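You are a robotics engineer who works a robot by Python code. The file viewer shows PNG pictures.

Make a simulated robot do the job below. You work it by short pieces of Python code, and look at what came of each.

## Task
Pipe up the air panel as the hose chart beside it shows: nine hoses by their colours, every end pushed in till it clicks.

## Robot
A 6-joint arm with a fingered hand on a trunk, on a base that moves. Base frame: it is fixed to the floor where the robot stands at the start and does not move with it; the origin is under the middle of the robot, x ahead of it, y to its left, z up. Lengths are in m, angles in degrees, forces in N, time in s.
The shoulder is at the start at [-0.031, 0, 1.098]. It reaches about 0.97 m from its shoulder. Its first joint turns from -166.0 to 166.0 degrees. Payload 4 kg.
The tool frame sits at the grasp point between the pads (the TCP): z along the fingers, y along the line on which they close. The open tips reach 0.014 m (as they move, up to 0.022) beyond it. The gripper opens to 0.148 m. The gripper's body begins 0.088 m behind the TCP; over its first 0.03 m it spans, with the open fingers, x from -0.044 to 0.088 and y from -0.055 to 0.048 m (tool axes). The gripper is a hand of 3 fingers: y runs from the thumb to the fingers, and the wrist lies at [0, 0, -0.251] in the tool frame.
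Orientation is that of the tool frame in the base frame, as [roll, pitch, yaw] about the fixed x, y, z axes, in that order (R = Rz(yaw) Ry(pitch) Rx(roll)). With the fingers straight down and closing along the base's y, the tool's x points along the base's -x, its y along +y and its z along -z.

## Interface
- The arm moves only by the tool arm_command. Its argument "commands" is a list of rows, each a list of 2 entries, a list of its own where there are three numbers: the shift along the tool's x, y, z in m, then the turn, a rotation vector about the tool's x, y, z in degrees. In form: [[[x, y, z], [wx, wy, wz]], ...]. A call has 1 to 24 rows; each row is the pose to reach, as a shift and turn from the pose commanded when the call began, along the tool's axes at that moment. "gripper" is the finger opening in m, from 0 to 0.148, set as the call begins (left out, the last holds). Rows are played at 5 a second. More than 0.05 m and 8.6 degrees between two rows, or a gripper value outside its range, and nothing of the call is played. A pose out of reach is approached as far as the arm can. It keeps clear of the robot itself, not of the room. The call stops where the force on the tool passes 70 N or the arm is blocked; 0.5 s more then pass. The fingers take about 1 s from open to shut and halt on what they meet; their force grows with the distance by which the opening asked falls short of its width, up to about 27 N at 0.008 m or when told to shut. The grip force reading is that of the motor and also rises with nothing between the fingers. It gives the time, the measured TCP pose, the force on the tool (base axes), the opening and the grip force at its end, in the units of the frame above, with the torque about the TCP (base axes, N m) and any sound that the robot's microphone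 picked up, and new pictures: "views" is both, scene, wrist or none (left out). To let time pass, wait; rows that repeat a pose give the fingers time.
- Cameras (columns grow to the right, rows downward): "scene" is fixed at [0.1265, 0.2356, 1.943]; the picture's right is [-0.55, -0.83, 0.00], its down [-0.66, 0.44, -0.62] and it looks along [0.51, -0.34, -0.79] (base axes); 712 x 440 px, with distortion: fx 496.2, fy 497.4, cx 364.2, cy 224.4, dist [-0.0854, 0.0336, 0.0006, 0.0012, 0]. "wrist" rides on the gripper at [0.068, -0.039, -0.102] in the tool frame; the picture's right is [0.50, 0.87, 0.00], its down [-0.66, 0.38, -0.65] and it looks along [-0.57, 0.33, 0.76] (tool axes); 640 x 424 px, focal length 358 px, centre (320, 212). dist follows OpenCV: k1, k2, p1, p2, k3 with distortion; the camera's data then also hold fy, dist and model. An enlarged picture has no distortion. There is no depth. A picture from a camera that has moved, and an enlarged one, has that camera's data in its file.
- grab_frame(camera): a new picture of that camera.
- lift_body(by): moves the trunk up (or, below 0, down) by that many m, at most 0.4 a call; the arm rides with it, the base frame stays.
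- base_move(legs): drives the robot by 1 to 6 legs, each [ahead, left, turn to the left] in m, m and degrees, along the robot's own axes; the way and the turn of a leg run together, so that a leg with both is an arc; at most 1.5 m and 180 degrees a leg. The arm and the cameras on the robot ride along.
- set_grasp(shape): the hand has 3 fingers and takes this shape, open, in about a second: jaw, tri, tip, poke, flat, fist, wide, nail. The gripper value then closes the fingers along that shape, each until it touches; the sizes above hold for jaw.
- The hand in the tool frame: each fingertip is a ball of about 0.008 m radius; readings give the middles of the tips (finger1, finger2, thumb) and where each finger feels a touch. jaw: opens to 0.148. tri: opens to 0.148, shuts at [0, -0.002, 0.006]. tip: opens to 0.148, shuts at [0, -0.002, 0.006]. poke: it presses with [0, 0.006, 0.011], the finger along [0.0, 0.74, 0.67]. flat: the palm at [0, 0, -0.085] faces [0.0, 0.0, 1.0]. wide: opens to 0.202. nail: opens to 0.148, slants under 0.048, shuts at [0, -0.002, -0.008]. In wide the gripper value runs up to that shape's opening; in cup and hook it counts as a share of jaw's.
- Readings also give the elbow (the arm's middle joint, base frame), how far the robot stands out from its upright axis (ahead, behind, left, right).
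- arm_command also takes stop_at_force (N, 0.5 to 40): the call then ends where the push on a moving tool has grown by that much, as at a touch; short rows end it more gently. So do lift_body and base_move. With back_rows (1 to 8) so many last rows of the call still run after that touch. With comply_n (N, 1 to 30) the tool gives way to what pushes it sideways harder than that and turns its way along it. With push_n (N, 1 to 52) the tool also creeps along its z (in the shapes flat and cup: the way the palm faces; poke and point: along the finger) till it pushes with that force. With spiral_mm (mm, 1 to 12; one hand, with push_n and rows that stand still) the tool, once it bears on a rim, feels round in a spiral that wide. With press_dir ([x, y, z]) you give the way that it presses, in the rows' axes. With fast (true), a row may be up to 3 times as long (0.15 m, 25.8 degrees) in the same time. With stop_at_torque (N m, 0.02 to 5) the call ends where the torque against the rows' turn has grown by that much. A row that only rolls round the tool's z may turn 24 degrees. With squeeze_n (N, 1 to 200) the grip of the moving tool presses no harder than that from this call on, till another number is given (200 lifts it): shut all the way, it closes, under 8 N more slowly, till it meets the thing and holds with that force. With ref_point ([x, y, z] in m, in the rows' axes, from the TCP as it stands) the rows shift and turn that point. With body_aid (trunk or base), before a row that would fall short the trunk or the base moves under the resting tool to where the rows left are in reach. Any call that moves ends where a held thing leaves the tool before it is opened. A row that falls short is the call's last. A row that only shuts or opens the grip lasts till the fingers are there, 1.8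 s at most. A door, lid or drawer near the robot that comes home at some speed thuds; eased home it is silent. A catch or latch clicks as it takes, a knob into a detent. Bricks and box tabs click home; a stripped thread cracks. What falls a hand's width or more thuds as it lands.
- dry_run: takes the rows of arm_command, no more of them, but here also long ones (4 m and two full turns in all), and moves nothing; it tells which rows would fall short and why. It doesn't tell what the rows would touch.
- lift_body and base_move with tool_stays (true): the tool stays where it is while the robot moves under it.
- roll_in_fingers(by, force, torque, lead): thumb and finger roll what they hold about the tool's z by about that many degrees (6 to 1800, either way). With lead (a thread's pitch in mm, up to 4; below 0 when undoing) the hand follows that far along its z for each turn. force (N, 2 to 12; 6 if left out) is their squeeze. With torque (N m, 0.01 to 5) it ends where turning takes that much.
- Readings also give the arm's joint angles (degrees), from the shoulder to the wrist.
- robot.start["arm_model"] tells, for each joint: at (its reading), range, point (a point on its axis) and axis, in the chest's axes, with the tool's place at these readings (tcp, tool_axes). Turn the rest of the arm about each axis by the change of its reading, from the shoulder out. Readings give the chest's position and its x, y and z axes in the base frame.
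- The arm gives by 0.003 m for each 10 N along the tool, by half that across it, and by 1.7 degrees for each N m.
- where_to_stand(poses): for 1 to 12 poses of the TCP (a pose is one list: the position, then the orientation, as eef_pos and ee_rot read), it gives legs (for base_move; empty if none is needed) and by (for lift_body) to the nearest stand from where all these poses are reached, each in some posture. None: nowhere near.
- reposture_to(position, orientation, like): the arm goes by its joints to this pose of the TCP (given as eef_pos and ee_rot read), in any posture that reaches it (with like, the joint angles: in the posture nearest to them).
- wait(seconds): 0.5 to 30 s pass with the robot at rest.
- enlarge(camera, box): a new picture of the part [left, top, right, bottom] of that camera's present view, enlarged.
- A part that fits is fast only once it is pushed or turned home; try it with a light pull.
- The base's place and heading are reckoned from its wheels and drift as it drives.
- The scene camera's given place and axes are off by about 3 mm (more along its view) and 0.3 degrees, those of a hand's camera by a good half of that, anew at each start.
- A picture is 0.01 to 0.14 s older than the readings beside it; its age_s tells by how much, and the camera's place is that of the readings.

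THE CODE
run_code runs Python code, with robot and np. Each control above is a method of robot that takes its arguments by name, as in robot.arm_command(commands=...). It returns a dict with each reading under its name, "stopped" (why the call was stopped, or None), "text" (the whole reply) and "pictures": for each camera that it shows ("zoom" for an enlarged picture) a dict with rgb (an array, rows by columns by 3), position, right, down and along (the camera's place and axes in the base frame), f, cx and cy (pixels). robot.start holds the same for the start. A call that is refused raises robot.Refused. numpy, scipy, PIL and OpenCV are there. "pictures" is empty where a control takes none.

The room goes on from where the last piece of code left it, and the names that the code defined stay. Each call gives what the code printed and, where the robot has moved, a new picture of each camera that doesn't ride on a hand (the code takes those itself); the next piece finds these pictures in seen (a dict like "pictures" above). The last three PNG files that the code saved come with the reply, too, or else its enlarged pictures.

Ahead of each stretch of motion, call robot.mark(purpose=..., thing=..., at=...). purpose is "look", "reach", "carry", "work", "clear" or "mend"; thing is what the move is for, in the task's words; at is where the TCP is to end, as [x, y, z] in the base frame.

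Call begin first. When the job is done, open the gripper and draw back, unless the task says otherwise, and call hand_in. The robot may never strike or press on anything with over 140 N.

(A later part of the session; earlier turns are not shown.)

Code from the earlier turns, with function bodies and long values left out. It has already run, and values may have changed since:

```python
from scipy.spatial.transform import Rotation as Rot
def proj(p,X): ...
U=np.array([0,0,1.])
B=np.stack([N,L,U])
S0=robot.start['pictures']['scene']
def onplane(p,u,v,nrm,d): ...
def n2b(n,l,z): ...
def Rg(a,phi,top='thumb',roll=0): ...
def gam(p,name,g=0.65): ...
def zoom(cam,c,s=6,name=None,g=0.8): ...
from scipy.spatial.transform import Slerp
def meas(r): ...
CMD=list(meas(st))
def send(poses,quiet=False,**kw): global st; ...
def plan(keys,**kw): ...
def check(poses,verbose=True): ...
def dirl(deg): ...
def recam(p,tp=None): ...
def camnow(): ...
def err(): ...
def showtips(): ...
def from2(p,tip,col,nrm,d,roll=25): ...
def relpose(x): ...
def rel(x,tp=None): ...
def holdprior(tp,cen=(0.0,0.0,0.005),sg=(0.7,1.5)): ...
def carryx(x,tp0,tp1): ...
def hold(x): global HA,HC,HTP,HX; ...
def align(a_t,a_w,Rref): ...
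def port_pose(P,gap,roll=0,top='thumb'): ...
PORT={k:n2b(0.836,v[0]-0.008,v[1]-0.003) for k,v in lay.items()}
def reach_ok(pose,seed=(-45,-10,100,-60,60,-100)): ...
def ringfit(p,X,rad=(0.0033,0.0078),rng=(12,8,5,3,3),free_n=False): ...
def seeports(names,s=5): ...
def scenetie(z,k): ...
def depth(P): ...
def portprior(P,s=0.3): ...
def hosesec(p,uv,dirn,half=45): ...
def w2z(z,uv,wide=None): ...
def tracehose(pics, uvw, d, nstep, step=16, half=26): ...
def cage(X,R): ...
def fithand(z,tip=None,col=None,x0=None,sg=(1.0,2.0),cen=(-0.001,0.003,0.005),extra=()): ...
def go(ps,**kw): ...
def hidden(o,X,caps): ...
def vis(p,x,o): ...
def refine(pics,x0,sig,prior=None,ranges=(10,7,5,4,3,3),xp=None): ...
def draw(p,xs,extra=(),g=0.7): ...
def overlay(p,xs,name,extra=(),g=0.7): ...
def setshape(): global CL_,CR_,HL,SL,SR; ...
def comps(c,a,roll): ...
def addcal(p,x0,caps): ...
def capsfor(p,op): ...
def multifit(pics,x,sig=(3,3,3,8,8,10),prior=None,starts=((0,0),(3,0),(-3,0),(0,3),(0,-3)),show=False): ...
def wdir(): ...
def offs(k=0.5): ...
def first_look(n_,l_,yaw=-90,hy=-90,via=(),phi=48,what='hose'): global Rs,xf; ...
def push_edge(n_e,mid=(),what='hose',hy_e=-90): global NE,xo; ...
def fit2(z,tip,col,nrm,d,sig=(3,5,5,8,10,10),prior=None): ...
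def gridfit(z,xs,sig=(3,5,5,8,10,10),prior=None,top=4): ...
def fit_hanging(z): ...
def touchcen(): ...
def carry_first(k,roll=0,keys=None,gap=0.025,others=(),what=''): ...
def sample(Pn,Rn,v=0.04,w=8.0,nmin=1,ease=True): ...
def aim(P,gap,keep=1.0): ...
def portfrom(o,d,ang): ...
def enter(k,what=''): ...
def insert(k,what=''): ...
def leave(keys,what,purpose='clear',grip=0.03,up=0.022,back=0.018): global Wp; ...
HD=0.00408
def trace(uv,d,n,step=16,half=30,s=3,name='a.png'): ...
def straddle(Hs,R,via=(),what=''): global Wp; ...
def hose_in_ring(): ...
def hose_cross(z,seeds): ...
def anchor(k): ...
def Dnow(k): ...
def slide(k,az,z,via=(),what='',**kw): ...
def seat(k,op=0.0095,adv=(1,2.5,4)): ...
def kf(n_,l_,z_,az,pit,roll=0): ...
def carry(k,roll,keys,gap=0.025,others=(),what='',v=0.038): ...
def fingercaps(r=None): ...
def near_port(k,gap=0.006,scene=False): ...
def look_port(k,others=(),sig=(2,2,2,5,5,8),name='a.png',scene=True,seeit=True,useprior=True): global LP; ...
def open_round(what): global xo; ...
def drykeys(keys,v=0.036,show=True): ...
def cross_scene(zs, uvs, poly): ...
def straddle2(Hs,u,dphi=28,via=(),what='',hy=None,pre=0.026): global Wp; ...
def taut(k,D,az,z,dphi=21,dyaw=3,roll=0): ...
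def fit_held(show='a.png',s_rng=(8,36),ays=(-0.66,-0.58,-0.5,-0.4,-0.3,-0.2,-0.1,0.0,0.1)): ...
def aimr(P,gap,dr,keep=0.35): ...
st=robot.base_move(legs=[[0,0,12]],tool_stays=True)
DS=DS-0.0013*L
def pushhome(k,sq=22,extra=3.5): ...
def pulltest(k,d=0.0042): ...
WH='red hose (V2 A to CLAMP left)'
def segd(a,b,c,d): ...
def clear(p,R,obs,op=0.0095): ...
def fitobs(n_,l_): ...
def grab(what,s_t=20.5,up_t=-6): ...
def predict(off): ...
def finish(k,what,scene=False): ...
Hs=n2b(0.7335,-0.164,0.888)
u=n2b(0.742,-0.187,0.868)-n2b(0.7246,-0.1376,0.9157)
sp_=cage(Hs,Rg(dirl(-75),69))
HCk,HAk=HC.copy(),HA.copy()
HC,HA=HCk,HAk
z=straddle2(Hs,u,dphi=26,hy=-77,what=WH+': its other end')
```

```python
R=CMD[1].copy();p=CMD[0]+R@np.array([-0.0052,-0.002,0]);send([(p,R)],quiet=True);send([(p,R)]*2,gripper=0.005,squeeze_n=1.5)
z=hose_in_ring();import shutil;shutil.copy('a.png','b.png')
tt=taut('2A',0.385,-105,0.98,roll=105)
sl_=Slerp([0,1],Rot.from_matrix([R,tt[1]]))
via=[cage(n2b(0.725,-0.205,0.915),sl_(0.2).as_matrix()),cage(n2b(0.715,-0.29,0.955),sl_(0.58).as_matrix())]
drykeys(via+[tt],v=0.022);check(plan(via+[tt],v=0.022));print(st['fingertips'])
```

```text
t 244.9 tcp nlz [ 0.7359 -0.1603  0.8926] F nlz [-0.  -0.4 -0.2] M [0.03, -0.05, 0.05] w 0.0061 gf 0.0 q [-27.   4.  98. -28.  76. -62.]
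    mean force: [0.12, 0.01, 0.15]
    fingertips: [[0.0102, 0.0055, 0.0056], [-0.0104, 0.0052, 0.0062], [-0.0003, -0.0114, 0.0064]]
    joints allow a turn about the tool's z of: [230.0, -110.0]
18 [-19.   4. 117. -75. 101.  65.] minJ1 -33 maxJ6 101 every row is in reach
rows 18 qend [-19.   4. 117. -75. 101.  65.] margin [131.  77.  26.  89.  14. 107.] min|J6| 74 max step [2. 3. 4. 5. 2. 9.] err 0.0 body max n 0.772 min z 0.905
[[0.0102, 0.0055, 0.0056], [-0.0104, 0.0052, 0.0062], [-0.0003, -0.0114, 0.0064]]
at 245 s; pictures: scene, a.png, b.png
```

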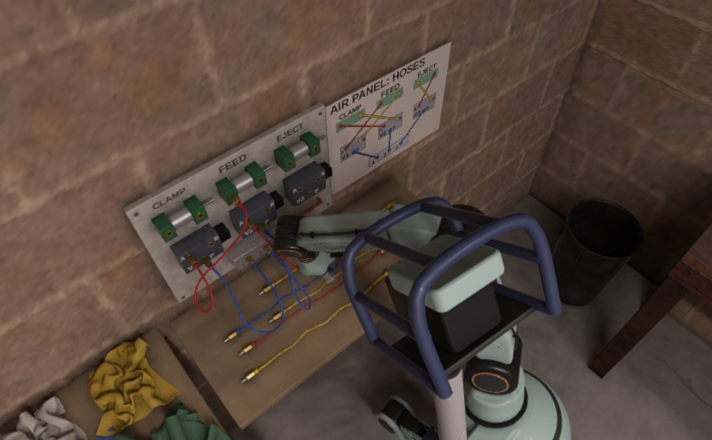

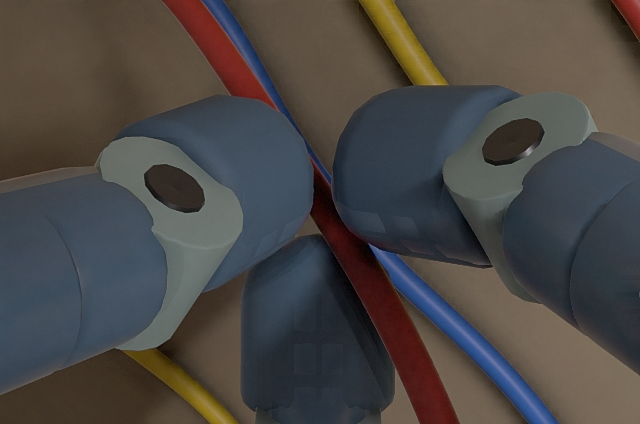

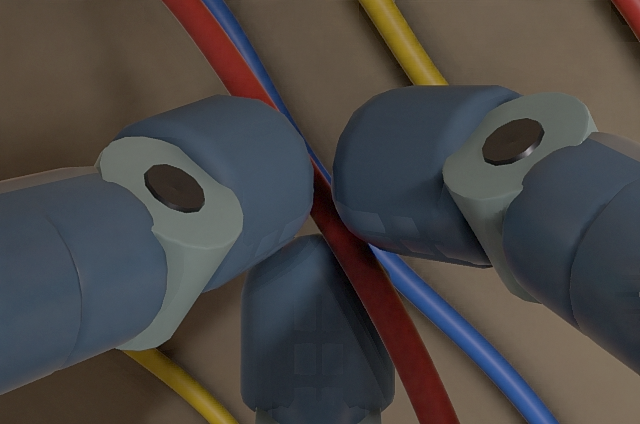

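```python
print(HD)
z=slide('2A',az=-105,z=0.98,via=via,what=WH+': its other end',roll=105)
```

```text
0.00408
rows 18 qend [-19.   4. 117. -75. 101.  65.] margin [131.  78.  26.  89.  14. 107.] min|J6| 73 max step [2. 2. 3. 5. 2. 9.] err 0.0 body max n 0.773 min z 0.905
D 0.38304403441606316 F [-1.2  0.   0.2]
t 251.1 tcp nlz [ 0.7008 -0.4146  0.9773] F nlz [ 1.3  1.2 -0.5] M [-0.01, 0.03, 0.01] w 0.0054 gf 0.1 q [-15.   2. 121. -77.  97.  66.]
    fingertips: [[0.0084, 0.0053, 0.0062], [-0.0093, 0.0061, 0.0066], [-0.0003, -0.0114, 0.0064]]
    joints allow a turn about the tool's z of: [100.0, -230.0]
D 0.4197674920934814
at 251 s; pictures: scene, a.png
```

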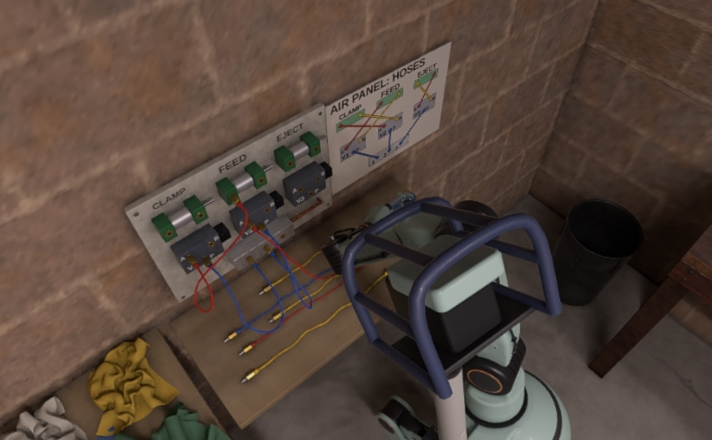

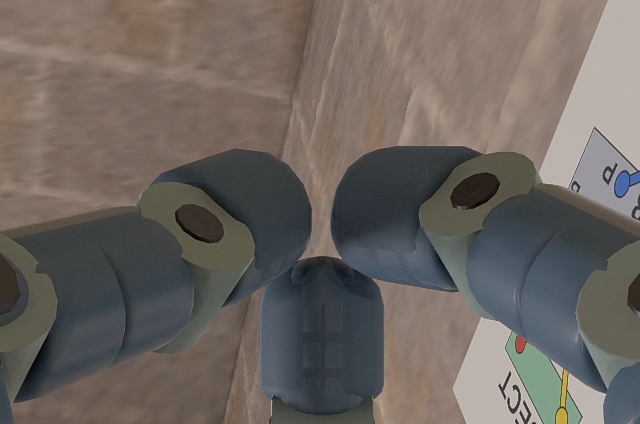

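```python
zs=zoom('scene',proj(S0,n2b(0.70,-0.16,0.90)),5);gam(zs,'b.png',0.7)
Wp=recam(robot.grab_frame(camera='wrist')['pictures']['wrist']);gam(Wp,'w.png',0.7)
```

```text
at 251 s; pictures: b.png, w.png
```

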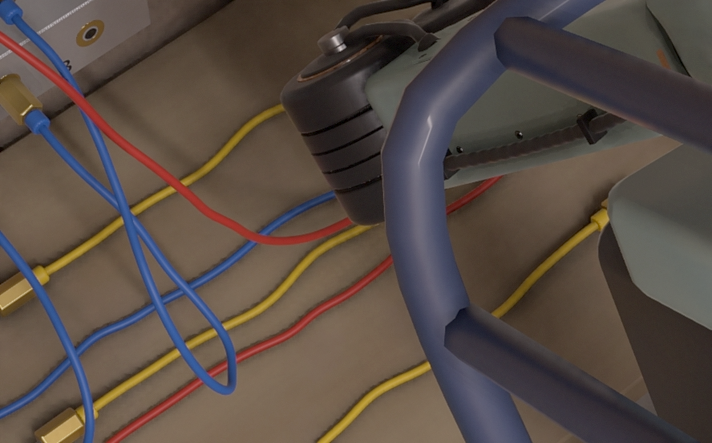

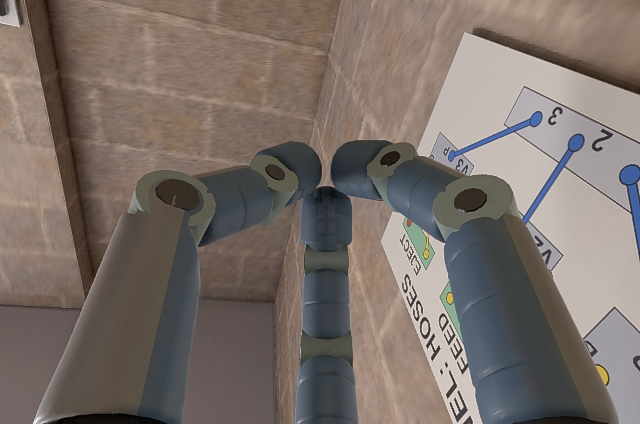

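```python
lookp=cage(n2b(0.722,-0.19,0.925),Rg(dirl(-82),66))
ps=plan([cage(n2b(0.712,-0.29,0.975),Slerp([0,1],Rot.from_matrix([CMD[1],lookp[1]]))(0.55).as_matrix()),lookp],v=0.04);check(ps)
robot.mark(purpose='mend',thing=WH+': take the slipped end again',at=lookp[0].tolist())
r=go(ps,gripper=0.03,views='wrist');Wp=recam(r['pictures']['wrist']);gam(Wp,'w.png',0.7)
zs=zoom('scene',proj(S0,n2b(0.70,-0.16,0.90)),5);gam(zs,'b.png',0.7)
```

```text
rows 17 qend [-26.  -0.  97. -28.  82. -60.] margin [134.  73.  24.  87.  18. 106.] min|J6| 80 max step [3. 2. 3. 5. 2. 9.] err 0.0 body max n 0.764 min z 0.899
t 255.0 tcp nlz [ 0.722  -0.1868  0.9316] F nlz [-0.4  0.1 -0.4] M [-0.01, -0.01, 0.03] w 0.0292 gf 0.0 q [-26.  -0.  97. -28.  82. -60.]
    fingertips: [[0.02, 0.0113, 0.0066], [-0.0199, 0.011, 0.0062], [-0.0003, -0.0226, 0.0052]]
    joints allow a turn about the tool's z of: [230.0, -110.0]
at 255 s; pictures: scene, w.png, b.png
```

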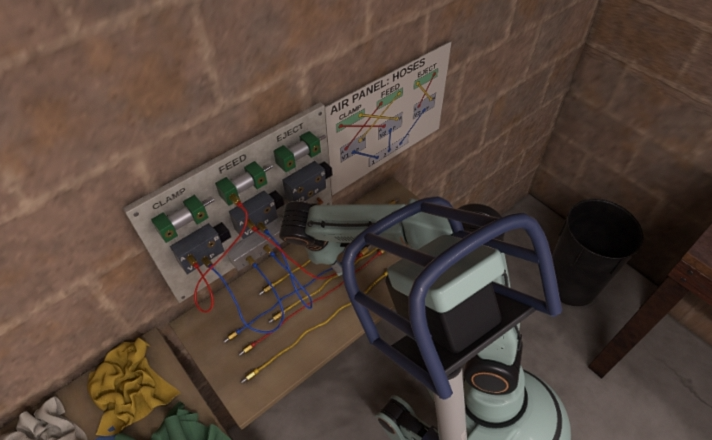

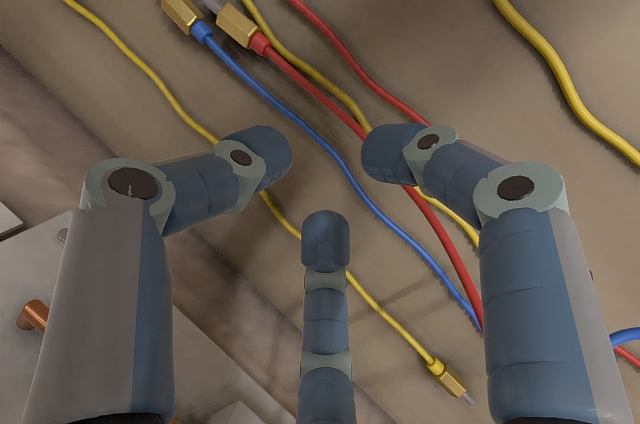

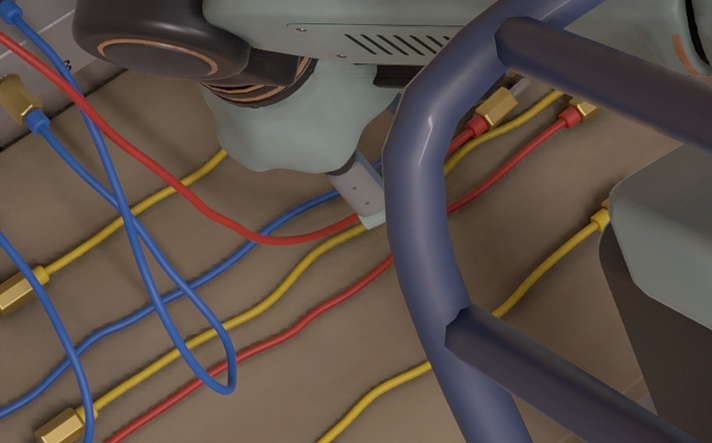

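```python
H=trace((426,207),(0.65,0.8),7,step=17,half=26)
zs2=dict(zs);zs2['position']=np.array(zs['position'])+DS
Hh=cross_scene(zs2,[(432,216),(447,241),(460,268),(472,295)],[(150,165),(185,192),(215,216),(245,233),(275,241),(310,236),(345,224)])
```

```text
[425. 208.] [ 719.6 -145.9  883.6]
[434. 222.] [ 719.2 -139.1  888. ]
[443. 236.] [ 718.6 -133.3  894. ]
[452. 251.] [ 718.2 -127.9  900. ]
[459. 267.] [ 718.1 -122.8  905.5]
[467. 282.] [ 717.7 -118.6  911.8]
[474. 297.] [ 716.5 -115.8  919.6]
(432, 216) [ 718.  -142.1  887.9] 0.0
(447, 241) [ 717.5 -131.9  897.2] 0.02
(460, 268) [ 718.2 -122.2  905.9] 0.02
(472, 295) [ 717.8 -115.2  916.6] 0.0
at 255 s; pictures: a.png
```

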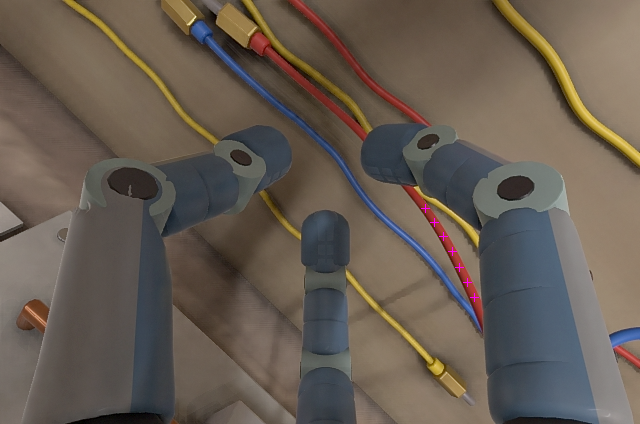

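```python
Hs=n2b(0.7192,-0.148,0.8825);u=n2b(0.7202,-0.160,0.873)-n2b(0.7182,-0.133,0.8955)
def straddle2(Hs,u,dphi=28,via=(),what='',hy=None,pre=0.026,purpose='reach'):
    global Wp
    u=u/np.linalg.norm(u);ub=B@u;az=np.degrees(np.arctan2(ub[1],ub[0]));sl=-np.degrees(np.arcsin(ub[2]))
    R=Rg(dirl(az if hy is None else hy),sl+dphi);w=np.cross(np.cross(u,U),u);w/=np.linalg.norm(w)
    p,_=cage(Hs-0.002*w,R);p=p-offs(0.3);print('az',round(az),'slope',round(sl))
    ps=plan(list(via)+[(p+pre*w-0.006*u,R),(p,R)],v=0.024);check(ps)
    robot.mark(purpose=purpose,thing=what,at=p.tolist())
    r=go(ps,gripper=0.03,views='wrist')
    if r is None: return
    print(err());Wp=recam(r['pictures']['wrist']);gam(Wp,'w.png',0.7);return hose_in_ring()
z=straddle2(Hs,u,dphi=33,hy=-88,what=WH+': take the slipped end again',purpose='mend')
```

```text
az -86 slope 40
rows 5 qend [-27.   4.  98. -22.  76. -53.] margin [137.  84.  49. 136.  33. 112.] min|J6| 76 max step [1. 1. 1. 4. 2. 2.] err 0.0 body max n 0.772 min z 0.956
t 256.4 tcp nlz [ 0.718  -0.143   0.8876] F nlz [ 0.   0.1 -0.3] M [0.0, -0.01, -0.02] w 0.0292 gf 0.2 q [-27.   4.  98. -22.  76. -53.]
    fingertips: [[0.02, 0.0113, 0.0066], [-0.0199, 0.011, 0.0062], [-0.0003, -0.0226, 0.0052]]
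    joints allow a turn about the tool's z of: [220.0, -110.0]
meas-cmd mm [-0.9  2.2  1.2] deg [ 0.07  0.   -0.04]
at 256 s; pictures: scene, w.png, a.png
```

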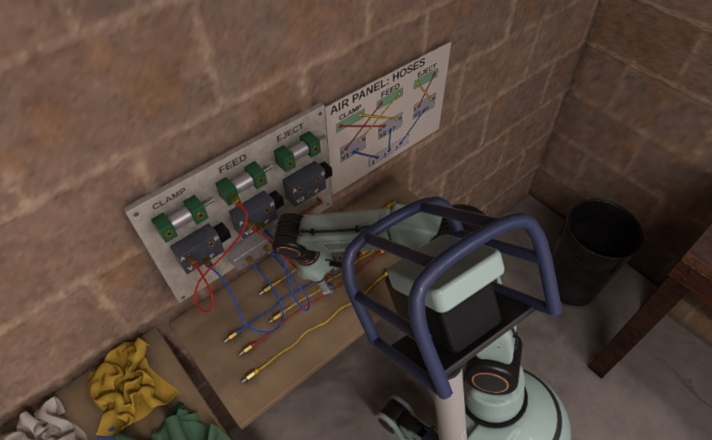

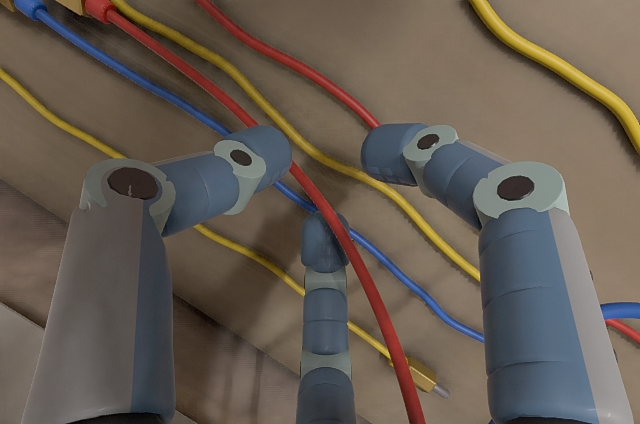

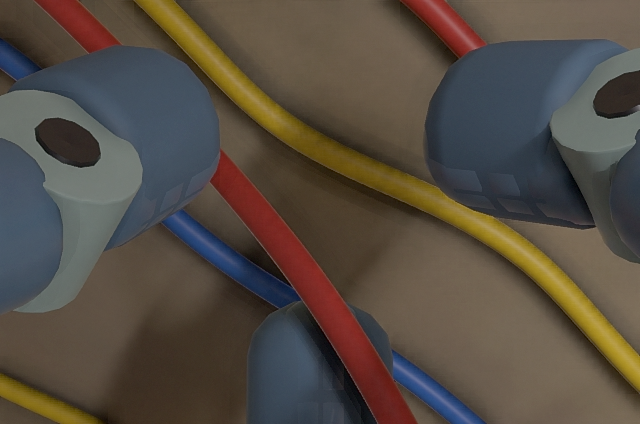

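```python
c=hose_cross(z,[((245,198),(0.75,1)),((285,250),(0.7,1)),((330,312),(0.65,1)),((378,392),(0.55,1))])
def ring(c,op=0.003):
    R=CMD[1].copy();d=np.clip(np.r_[c[0],c[1]+0.001,0],-0.009,0.009);p=CMD[0]+R@d
    send([(p,R)]*3,gripper=op,squeeze_n=1.5);return hose_in_ring()
z=ring(c)
```

```text
[[ -8.5  -6.6  14.7]
 [ -7.   -0.9   5.6]
 [ -7.4   5.8  -2.1]
 [ -5.3  10.9 -15.2]]
at z=6: [-7.5 -0.8] slope [-0.1  -0.59]
t 257.4 tcp nlz [ 0.725  -0.1433  0.8871] F nlz [-0.2 -0.2 -0.1] M [-0.01, 0.01, 0.01] w 0.0078 gf 1.6 q [-26.   4.  96. -22.  76. -54.]
    mean force: [-0.04, -0.22, -0.12]
    fingertips: [[0.0086, 0.0054, 0.0049], [-0.0094, 0.0049, 0.0044], [0.0001, -0.013, 0.0059]]
    joints allow a turn about the tool's z of: [220.0, -110.0]
at 257 s; pictures: scene, a.png
```

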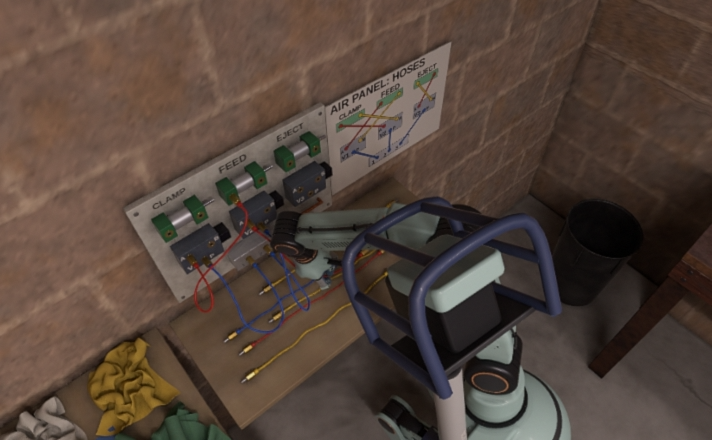

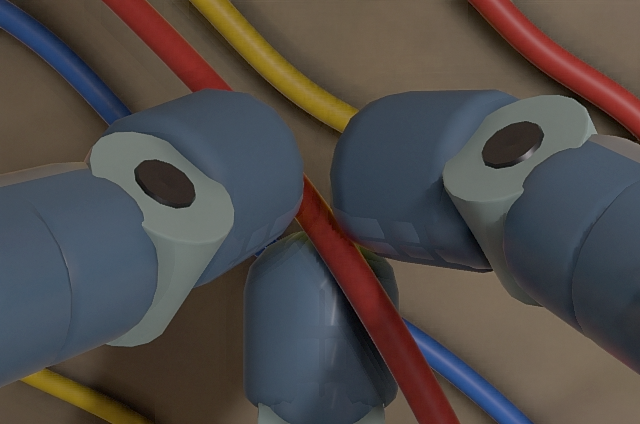

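```python
r=send([tuple(CMD)]*2,gripper=0.003,squeeze_n=2.2)
def gaps():
    f=np.array(st['fingertips']);return np.round([np.linalg.norm(f[i]-f[j])*1000-16 for i,j in((0,1),(0,2),(1,2))],1)
print(gaps());z=hose_in_ring()
```

```text
t 257.9 tcp nlz [ 0.725  -0.1433  0.8871] F nlz [-0.2 -0.9 -0.4] M [-0.01, -0.04, -0.01] w 0.0068 gf 2.0 q [-26.   4.  96. -22.  76. -54.]
    mean force: [0.01, -0.09, -0.1]
    fingertips: [[0.008, 0.0041, 0.0058], [-0.0072, 0.0056, 0.0052], [-0.0001, -0.0107, 0.006]]
    joints allow a turn about the tool's z of: [220.0, -110.0]
[-0.7  0.9  1.8]
at 258 s; pictures: scene, a.png
```

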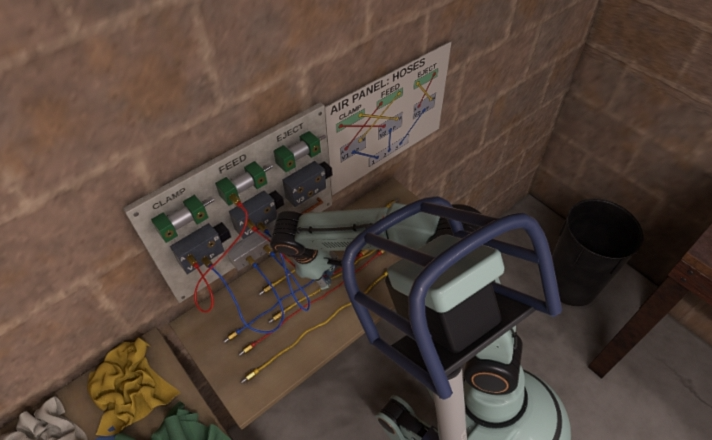

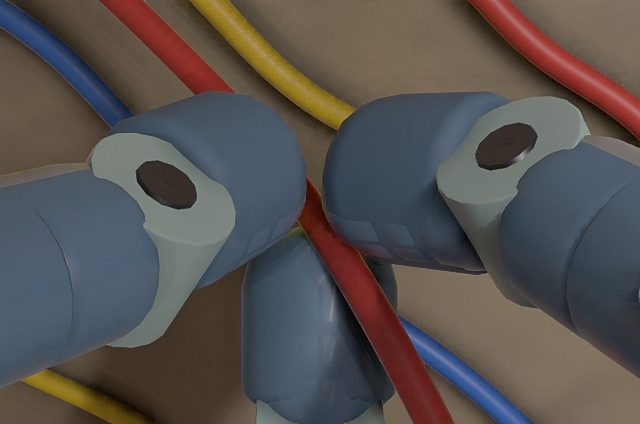

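```python
R=CMD[1].copy();tt=taut('2A',0.385,-105,0.98,roll=105)
sl_=Slerp([0,1],Rot.from_matrix([R,tt[1]]))
via=[cage(n2b(0.718,-0.205,0.915),sl_(0.18).as_matrix()),cage(n2b(0.713,-0.29,0.955),sl_(0.55).as_matrix())]
z=slide('2A',az=-105,z=0.98,via=via,what=WH+': its other end',roll=105)
```

```text
rows 17 qend [-19.   4. 117. -75. 101.  65.] margin [133.  76.  27.  89.  14. 107.] min|J6| 74 max step [2. 3. 3. 5. 3. 9.] err 0.0 body max n 0.769 min z 0.905
t 261.8 tcp nlz [ 0.7088 -0.379   0.9857] F nlz [-0.2 -0.1 -0.4] M [-0.02, 0.02, 0.0] w 0.0067 gf 2.2 q [-20.   3. 118. -75. 100.  63.]
    fingertips: [[0.0065, 0.0039, 0.0037], [-0.0065, 0.0029, 0.0052], [-0.0001, -0.0093, 0.0051]]
    joints allow a turn about the tool's z of: [110.0, -230.0]
    stopped in row 17: the held thing left the tool; the commanded pose is now the measured one
D 0.38399001567530383 F [0.2 0.8 0.5]
t 264.7 tcp nlz [ 0.702  -0.4153  0.9747] F nlz [0.  0.8 1. ] M [0.06, -0.01, -0.01] w 0.0067 gf 3.0 q [-14.   2. 121. -77.  97.  66.]
    fingertips: [[0.0065, 0.0039, 0.0037], [-0.0065, 0.0029, 0.0052], [-0.0001, -0.0093, 0.0051]]
    joints allow a turn about the tool's z of: [100.0, -230.0]
D 0.42087030637974765
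at 265 s; pictures: scene, a.png
```

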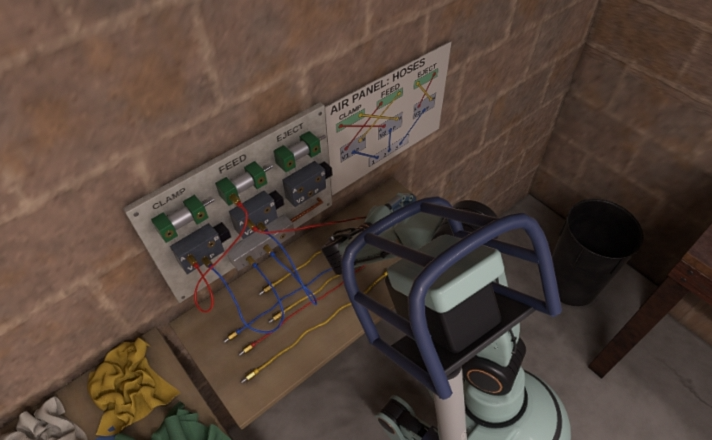

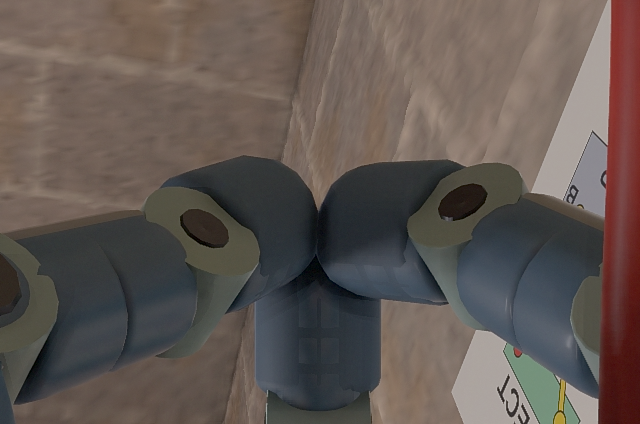

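```python
zs=zoom('scene',proj(S0,n2b(0.72,-0.26,0.99)),4);gam(zs,'b.png',0.7)
Wp=recam(robot.grab_frame(camera='wrist')['pictures']['wrist']);gam(Wp,'w.png',0.7)
t,R=meas(st);print(np.round(B@R,2),np.round(B@np.array(Wp['position'])*1000))
```

```text
[[ 0.29  0.95  0.09]
 [ 0.14  0.05 -0.99]
 [-0.95  0.3  -0.12]] [ 673. -307.  912.]
at 265 s; pictures: b.png, w.png
```

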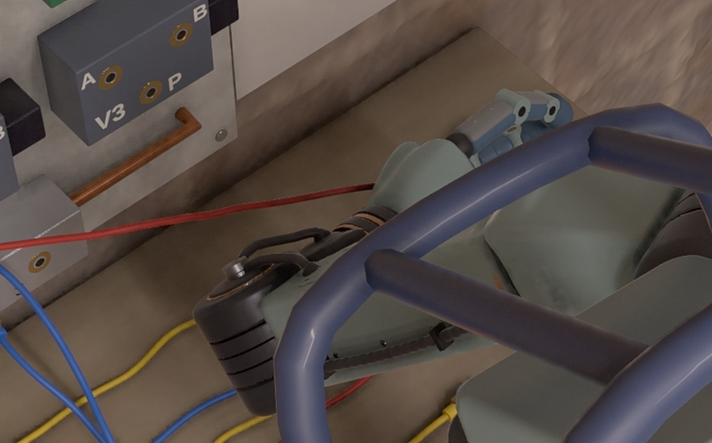

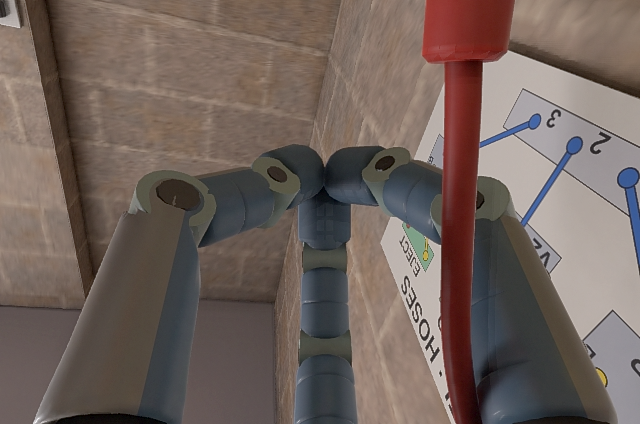

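```python
endp=cage(n2b(0.712,-0.315,0.893),Rg(dirl(-92),72));sl_=Slerp([0,1],Rot.from_matrix([CMD[1],endp[1]]))
ps=plan([cage(n2b(0.706,-0.375,0.945),sl_(0.55).as_matrix()),endp],v=0.03);check(ps)
robot.mark(purpose='mend',thing=WH+': lay the slipped end down',at=endp[0].tolist())
r=go(ps,views='wrist');Wp=recam(r['pictures']['wrist']);gam(Wp,'w.png',0.7)
zs=zoom('scene',proj(S0,n2b(0.72,-0.24,0.92)),4);gam(zs,'b.png',0.7)
```

```text
rows 17 qend [ -3.  -6. 107. -20.  69. -72.] margin [148.  68.  21.  87.  18. 100.] min|J6| 63 max step [ 2.  3.  3.  6.  4. 10.] err 0.0 body max n 0.77 min z 0.899
t 269.0 tcp nlz [ 0.7136 -0.3132  0.8993] F nlz [ 0.1 -0.3 -0.8] M [0.02, -0.04, 0.0] w 0.0064 gf 2.5 q [ -3.  -6. 107. -20.  70. -72.]
    fingertips: [[0.0065, 0.0039, 0.0037], [-0.0065, 0.0029, 0.0052], [-0.0001, -0.0093, 0.0051]]
    joints allow a turn about the tool's z of: [240.0, -100.0]
at 269 s; pictures: scene, w.png, b.png
```

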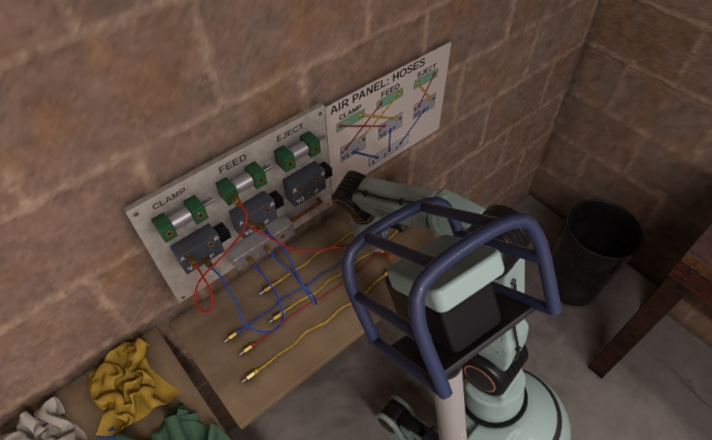

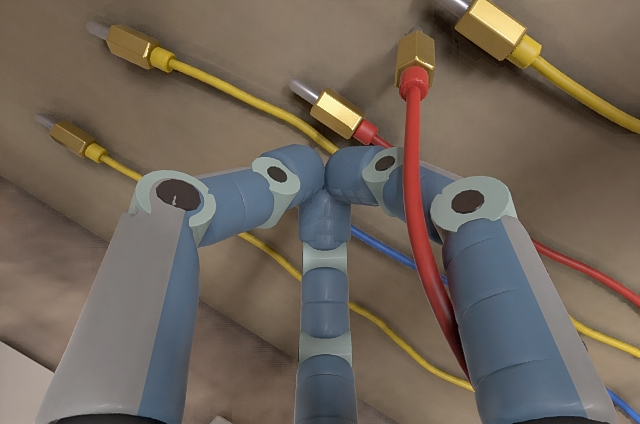

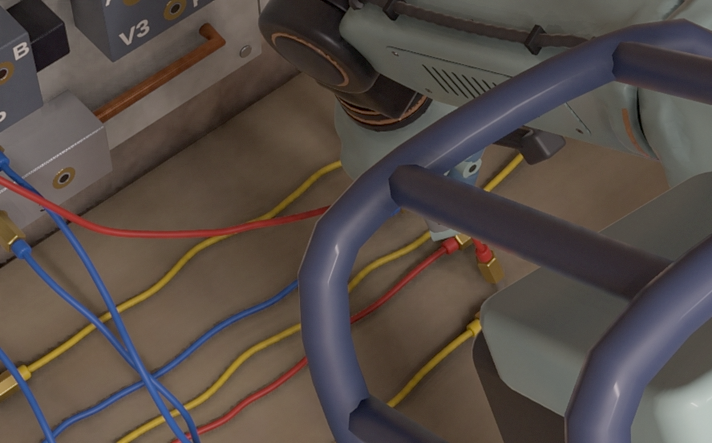

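```python
t,R=meas(st)
H=trace((413,112),(0,1),14,step=18,half=45)
print(np.round((H-t)@R*1000,1))
z=recam(zoom('wrist',(413,72),4));xs=[]
cam=camnow()
for zf in np.arange(846,872,2.):
    c=onplane(cam,416,38,U,zf/1000)
    for yaw in range(-200,-89,15):
        for pit in range(-85,-39,9): xs.append(np.r_[B@c*1000,yaw,pit,15])
xq=gridfit(z,xs,(5,5,5,25,12,10));print(rel(xq));overlay(z,[xq],'b.png')
for a,b,r_ in fingercaps(): print(np.round((a-t)@R*1000),np.round((b-t)@R*1000),r_)
```

```text
[413. 112.] [ 675.2 -304.5  894.6]
[412. 130.] [ 677.4 -302.6  903.2]
[412. 148.] [ 679.2 -300.9  911.5]
[411. 166.] [ 680.9 -299.2  918.6]
[411. 184.] [ 682.  -297.8  925.8]
[413. 202.] [ 683.6 -295.7  930.5]
[415. 220.] [ 685.1 -293.6  934.7]
[419. 237.] [ 686.4 -291.4  938.4]
[423. 255.] [ 687.3 -289.3  942.3]
[429. 272.] [ 688.7 -286.7  944.9]
[435. 289.] [ 689.8 -284.2  947.5]
[437. 307.] [ 734.2 -247.6  894.4]
[444. 324.] [ 754.2 -227.5  876.8]
[450. 341.] [ 814.5 -171.   815.4]
[[ 38.6   8.6   2. ]
 [ 36.5   7.9  -6.7]
 [ 34.8   6.9 -15.2]
 [ 33.1   6.3 -22.5]
 [ 32.    5.5 -29.8]
 [ 30.4   6.  -34.8]
 [ 29.    6.8 -39.5]
 [ 27.7   7.8 -43.8]
 [ 26.9   8.6 -48.1]
 [ 25.6  10.2 -51.4]
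 [ 24.6  11.9 -54.6]
 [-18.7  64.4 -15.9]
 [-38.1  89.5  -5.5]
 [-96.6 163.9  34.9]]
grid 1.79 [ 665.5 -313.9  853.7 -136.7  -71.2  -16.1] [0.  0.  0.4 0.3 0.2 0.5] 0.055
front [48.2 12.1 43.9] tip [51.5 13.3 58.1] axis [0.23  0.078 0.97 ] off 14.0
[6. 4. 3.] [ 18.  11. -15.] 0.01
[ 18.  11. -15.] [ 34.  20. -41.] 0.0105
[ 34.  20. -41.] [ 31.  18. -85.] 0.012
[-6.  3.  4.] [-18.  10. -13.] 0.01
[-18.  10. -13.] [-34.  19. -40.] 0.0105
[-34.  19. -40.] [-31.  18. -85.] 0.012
[-0. -9.  4.] [ -0. -23. -14.] 0.01
[ -0. -23. -14.] [ -0. -41. -40.] 0.0105
[ -0. -41. -40.] [ -0. -36. -85.] 0.012
[   0.   -0. -110.] [  -0.   -0. -125.] 0.045
at 269 s; pictures: a.png, b.png
```

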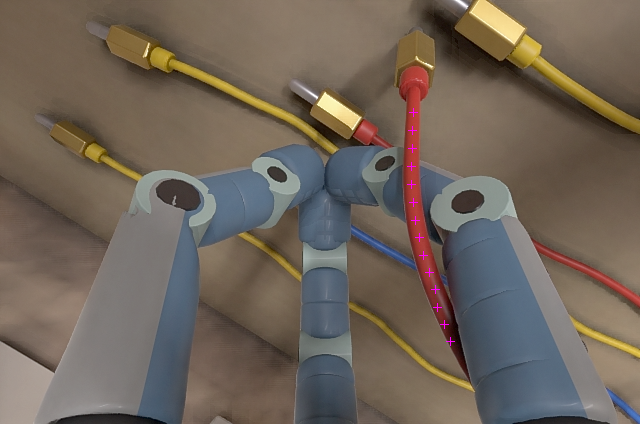

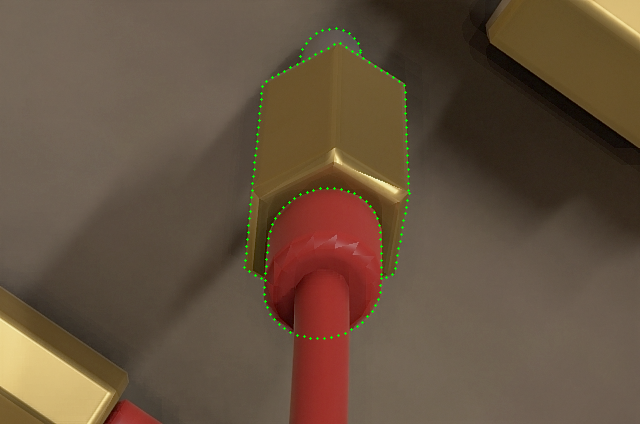

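```python
lookp=cage(n2b(0.70,-0.215,0.925),Rg(dirl(-100),66))
ps=[tuple(CMD)]+plan([cage(n2b(0.695,-0.29,0.90),Rg(dirl(-95),71)),lookp],v=0.025);check(ps)
robot.mark(purpose='mend',thing=WH+': take the slipped end again',at=lookp[0].tolist())
r=go(ps,gripper=0.034,squeeze_n=1.5,views='wrist');Wp=recam(r['pictures']['wrist']);gam(Wp,'w.png',0.7)
zs=zoom('scene',proj(S0,n2b(0.70,-0.16,0.90)),5);gam(zs,'b.png',0.7)
```

```text
rows 8 qend [-22.  -1.  97. -24.  86. -48.] margin [142.  77.  39. 140.  29. 100.] min|J6| 69 max step [4. 2. 3. 1. 3. 5.] err 0.0 body max n 0.773 min z 0.968
t 271.7 tcp nlz [ 0.7011 -0.2131  0.9309] F nlz [-0.3  0.   0.5] M [-0.04, 0.01, 0.0] w 0.034 gf 0.1 q [-22.  -1.  97. -24.  86. -48.]
    fingertips: [[0.0219, 0.0137, 0.0064], [-0.0215, 0.0129, 0.0053], [0.0006, -0.0253, 0.0054]]
    joints allow a turn about the tool's z of: [220.0, -120.0]
at 272 s; pictures: scene, w.png, b.png
```

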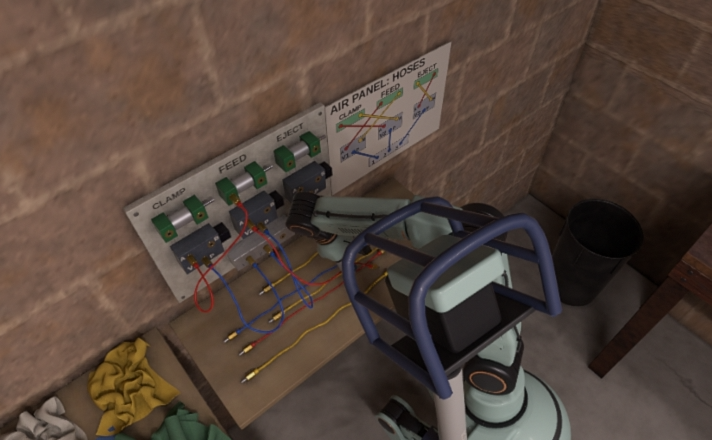

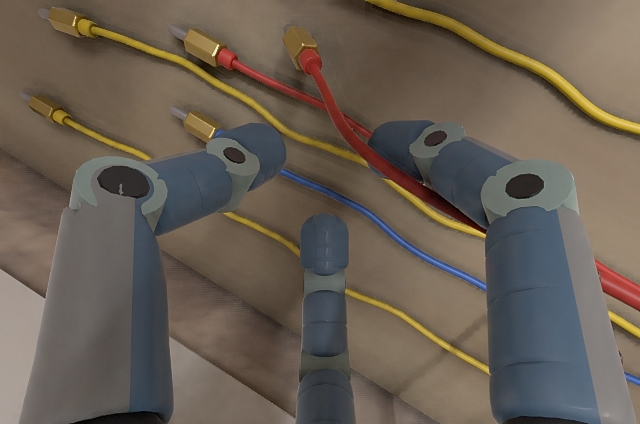

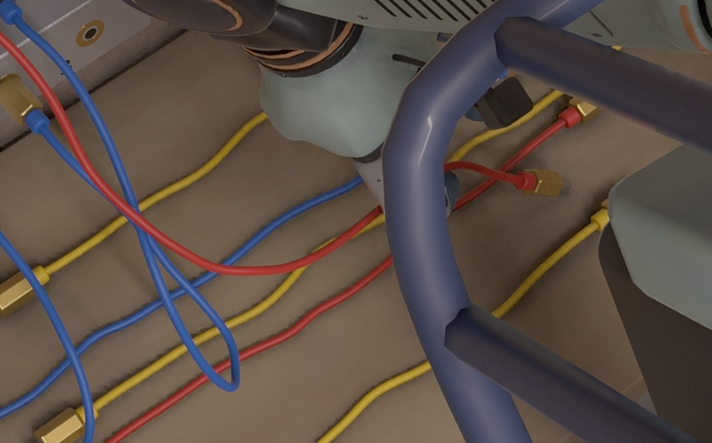

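```python
t,R=meas(st)
H=trace((322,86),(0.45,1),9,step=17,half=34)
print(np.round((H-t)@R*1000,1))
z=recam(zoom('wrist',(385,170),3));gam(z,'b.png',0.65)
```

```text
[322.  86.] [ 682.6 -241.2  884.7]
[329. 102.] [ 689.5 -237.3  877.7]
[337. 117.] [ 674.3 -219.7  932.9]
[345. 132.] [ 692.6 -221.4  893.9]
[356. 145.] [ 685.  -211.7  919.7]
[369. 157.] [ 682.5 -205.2  929.2]
[382. 167.] [ 683.3 -199.7  929.8]
[396. 177.] [ 683.2 -194.2  931.7]
[410. 187.] [ 683.8 -188.7  931.3]
[[ 13.8  -9.4  54.7]
 [  7.5  -1.9  59.1]
 [ 25.3 -10.8   2.5]
 [  7.1   6.3  37.7]
 [ 16.1   3.3  10.7]
 [ 19.6   5.   -0.4]
 [ 19.8   9.9  -3.2]
 [ 20.8  14.   -7.2]
 [ 21.   19.2  -9. ]]
at 272 s; pictures: a.png, b.png
```

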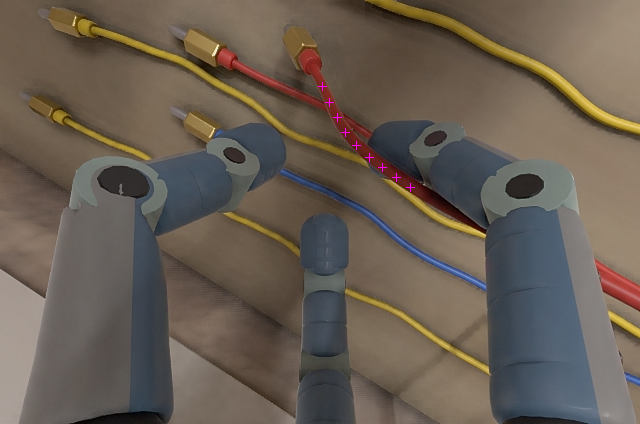

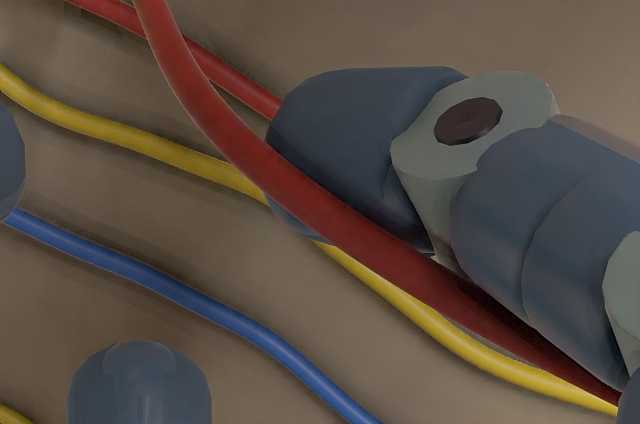

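```python
tg=cage(n2b(0.684,-0.178,0.884),Rg(dirl(-100),66))
ps=plan([tg],v=0.02);check(ps)
robot.mark(purpose='mend',thing=WH+': take the slipped end again',at=tg[0].tolist())
r=go(ps,views='wrist');Wp=recam(r['pictures']['wrist']);gam(Wp,'w.png',0.7);z=hose_in_ring()
zs=zoom('scene',proj(S0,n2b(0.70,-0.16,0.90)),5);gam(zs,'b.png',0.7)
```

```text
rows 5 qend [-27.   2. 102. -24.  82. -41.] margin [137.  83.  45. 140.  29. 124.] min|J6| 82 max step [2. 1. 1. 0. 1. 2.] err 0.0 body max n 0.771 min z 0.95
t 273.2 tcp nlz [ 0.6835 -0.1762  0.8889] F nlz [ 1.1  0.4 -1.2] M [0.03, 0.02, -0.01] w 0.0336 gf 0.1 q [-27.   2. 102. -24.  82. -41.]
    fingertips: [[0.0206, 0.0134, 0.0067], [-0.0215, 0.0129, 0.0053], [0.0006, -0.0253, 0.0054]]
    joints allow a turn about the tool's z of: [210.0, -130.0]
at 273 s; pictures: scene, w.png, a.png, b.png
```

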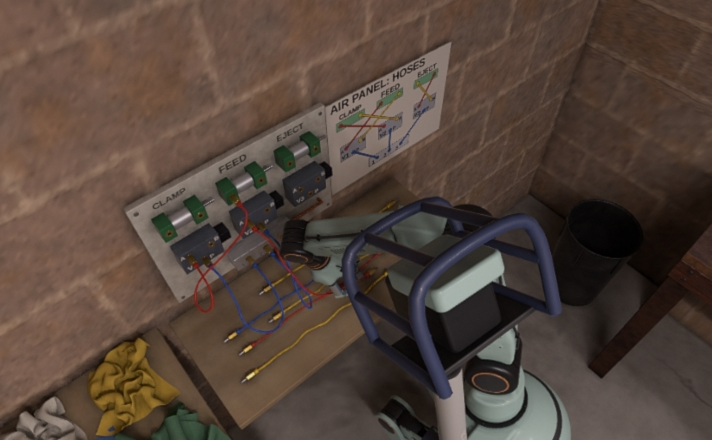

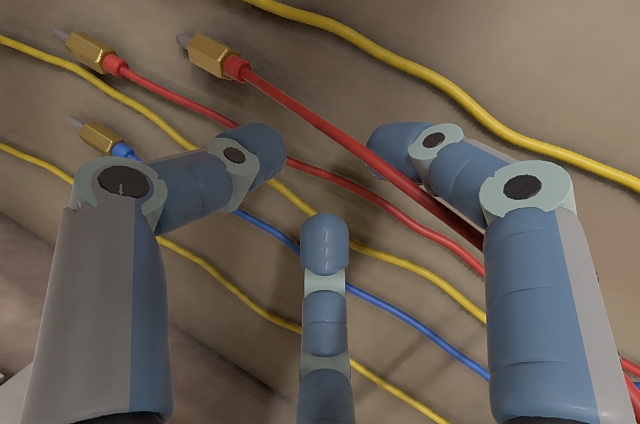

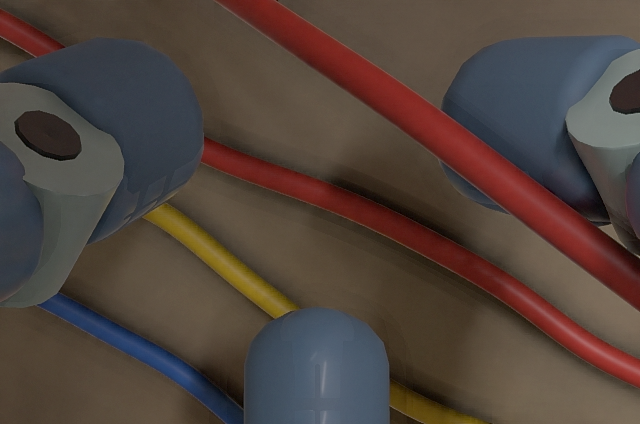

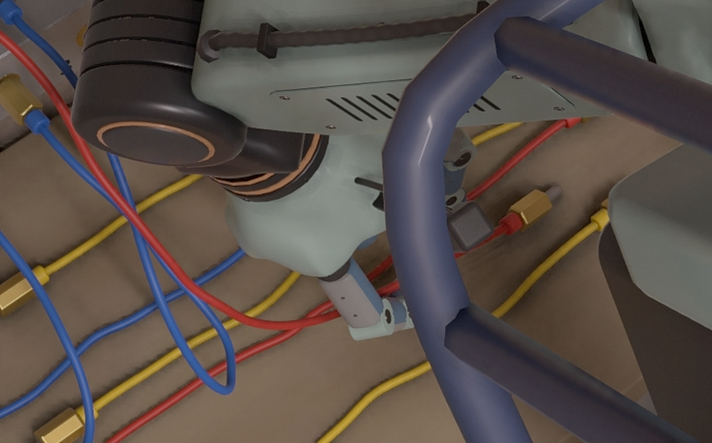

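```python
t,R=meas(st);Q=[]
for uv in [(300,38),(350,72),(400,108),(470,158),(520,196),(570,235),(620,275)]:
    o,r0,ang,u2,_=hosesec(z,uv,(1,0.72),40);X=o+r0*HD/ang;Q.append(R.T@(X-t));print(np.round(u2),np.round(Q[-1]*1000,1),np.round(B@X*1000,1))
for a,b,r_ in fingercaps()[:3]: print(np.round((a-t)@R*1000),np.round((b-t)@R*1000),r_)
```

```text
[301.  37.] [ 12.8 -10.2  20.6] [ 667.9 -191.6  874.2]
[351.  71.] [16.2 -5.3 11.4] [ 666.  -182.8  880.6]
[402. 106.] [18.6 -0.3  4.1] [ 664.9 -175.   885.3]
[471. 157.] [21.4  5.9 -5.5] [ 663.7 -165.1  891.5]
[521. 195.] [ 22.5  10.7 -10.6] [ 663.6 -158.6  894.2]
[571. 233.] [ 23.3  15.7 -14.8] [ 663.8 -152.2  896. ]
[620. 276.] [ 9.3 41.2  8.9] [ 680.  -141.1  864. ]
[21. 13.  6.] [ 32.  20. -12.] 0.01
[ 32.  20. -12.] [ 48.  29. -38.] 0.0105
[ 48.  29. -38.] [ 31.  18. -85.] 0.012
at 273 s; pictures: none, as the robot has not moved
```

```python
tg=cage(n2b(0.658,-0.168,0.877),Rg(dirl(-92),64))
ps=plan([tg],v=0.012);check(ps)
r=go(ps,views='wrist');Wp=recam(r['pictures']['wrist']);gam(Wp,'w.png',0.7);z=hose_in_ring()
```

```text
rows 5 qend [-33.  -0. 108. -27.  80. -41.] margin [131.  84.  39. 137.  33. 131.] min|J6| 80 max step [2. 1. 2. 1. 1. 0.] err 0.0 body max n 0.751 min z 0.94
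t 274.7 tcp nlz [ 0.6578 -0.1631  0.8815] F nlz [-0.3  0.6 -0.5] M [-0.01, 0.01, 0.01] w 0.0336 gf 0.0 q [-33.  -0. 108. -28.  80. -41.]
    fingertips: [[0.0206, 0.0134, 0.0067], [-0.0215, 0.0129, 0.0053], [0.0006, -0.0253, 0.0054]]
    joints allow a turn about the tool's z of: [210.0, -130.0]
at 275 s; pictures: scene, w.png, a.png
```

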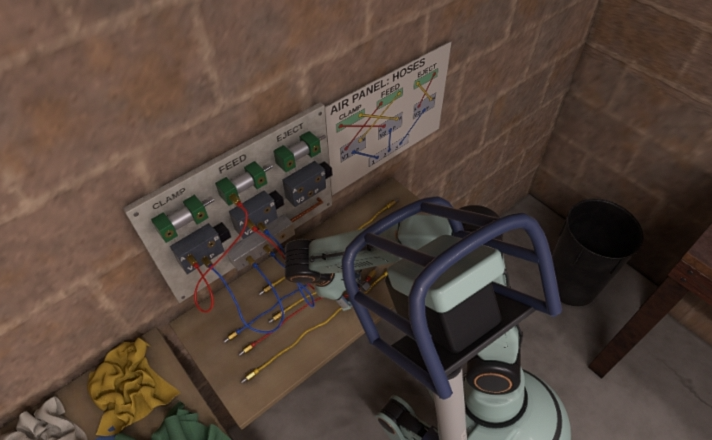

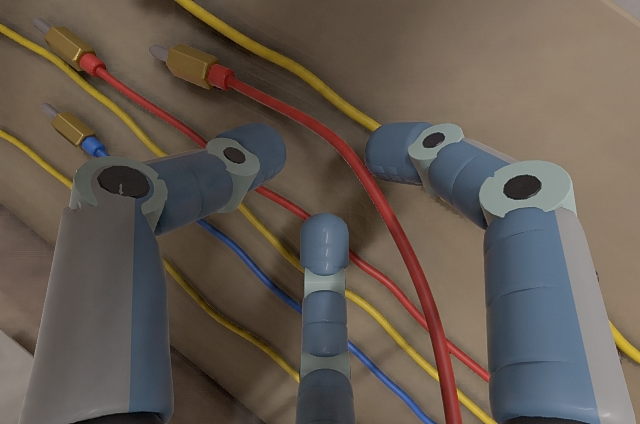

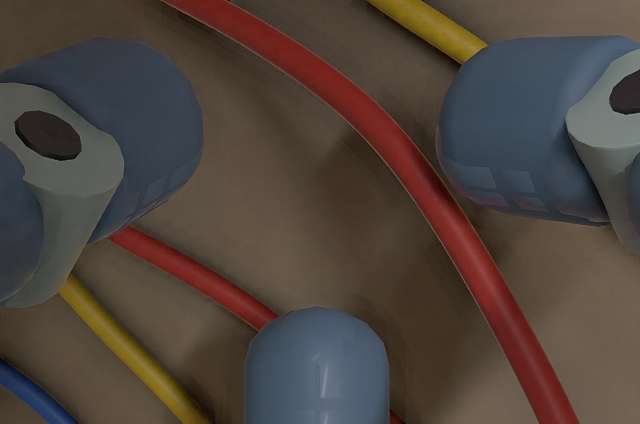

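```python
t,R=meas(st);Q=[]
for uv,d in [((330,80),(1,0.7)),((385,135),(1,1.1)),((425,185),(0.7,1)),((470,255),(0.55,1)),((505,315),(0.5,1)),((545,395),(0.45,1))]:
    o,r0,ang,u2,_=hosesec(z,uv,d,36);X=o+r0*HD/ang;Q.append(X);print(np.round(u2),np.round(R.T@(X-t)*1000,1),np.round(B@X*1000,1))
```

```text
[328.  83.] [ 7.3 -2.9 24.3] [ 650.2 -176.1  860.9]
[385. 135.] [ 8.8  4.5 15.3] [ 649.  -165.5  865.7]
[422. 187.] [-4.7 21.1 32.6] [ 662.8 -158.6  842.9]
[470. 255.] [ 8.  16.  -1.3] [ 650.3 -147.9  875.6]
[504. 315.] [ 6.4 21.3 -7.6] [ 652.1 -140.5  879. ]
[546. 395.] [  4.1  27.4 -15.7] [ 654.6 -131.4  883.6]
at 275 s; pictures: none, as the robot has not moved
```

```python
R=CMD[1].copy();p=CMD[0]+R@np.array([0.0082,0.0115,-0.001]);send(plan([(p,R)],v=0.008,ease=False),quiet=True)
send([(p,R)]*3,gripper=0.004,squeeze_n=1.6);print(gaps());z=hose_in_ring()
```

```text
t 277.9 tcp nlz [ 0.6504 -0.1535  0.8772] F nlz [-0.3 -0.1 -0.9] M [0.01, 0.0, -0.01] w 0.004 gf 1.6 q [-35.   0. 108. -27.  80. -39.]
    mean force: [-0.03, -0.07, 0.01]
    fingertips: [[0.0092, 0.0055, 0.0058], [-0.0079, 0.0043, 0.0052], [0.0002, -0.0097, 0.006]]
    joints allow a turn about the tool's z of: [210.0, -130.0]
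[1.2 1.7 0.2]
at 278 s; pictures: scene, a.png
```

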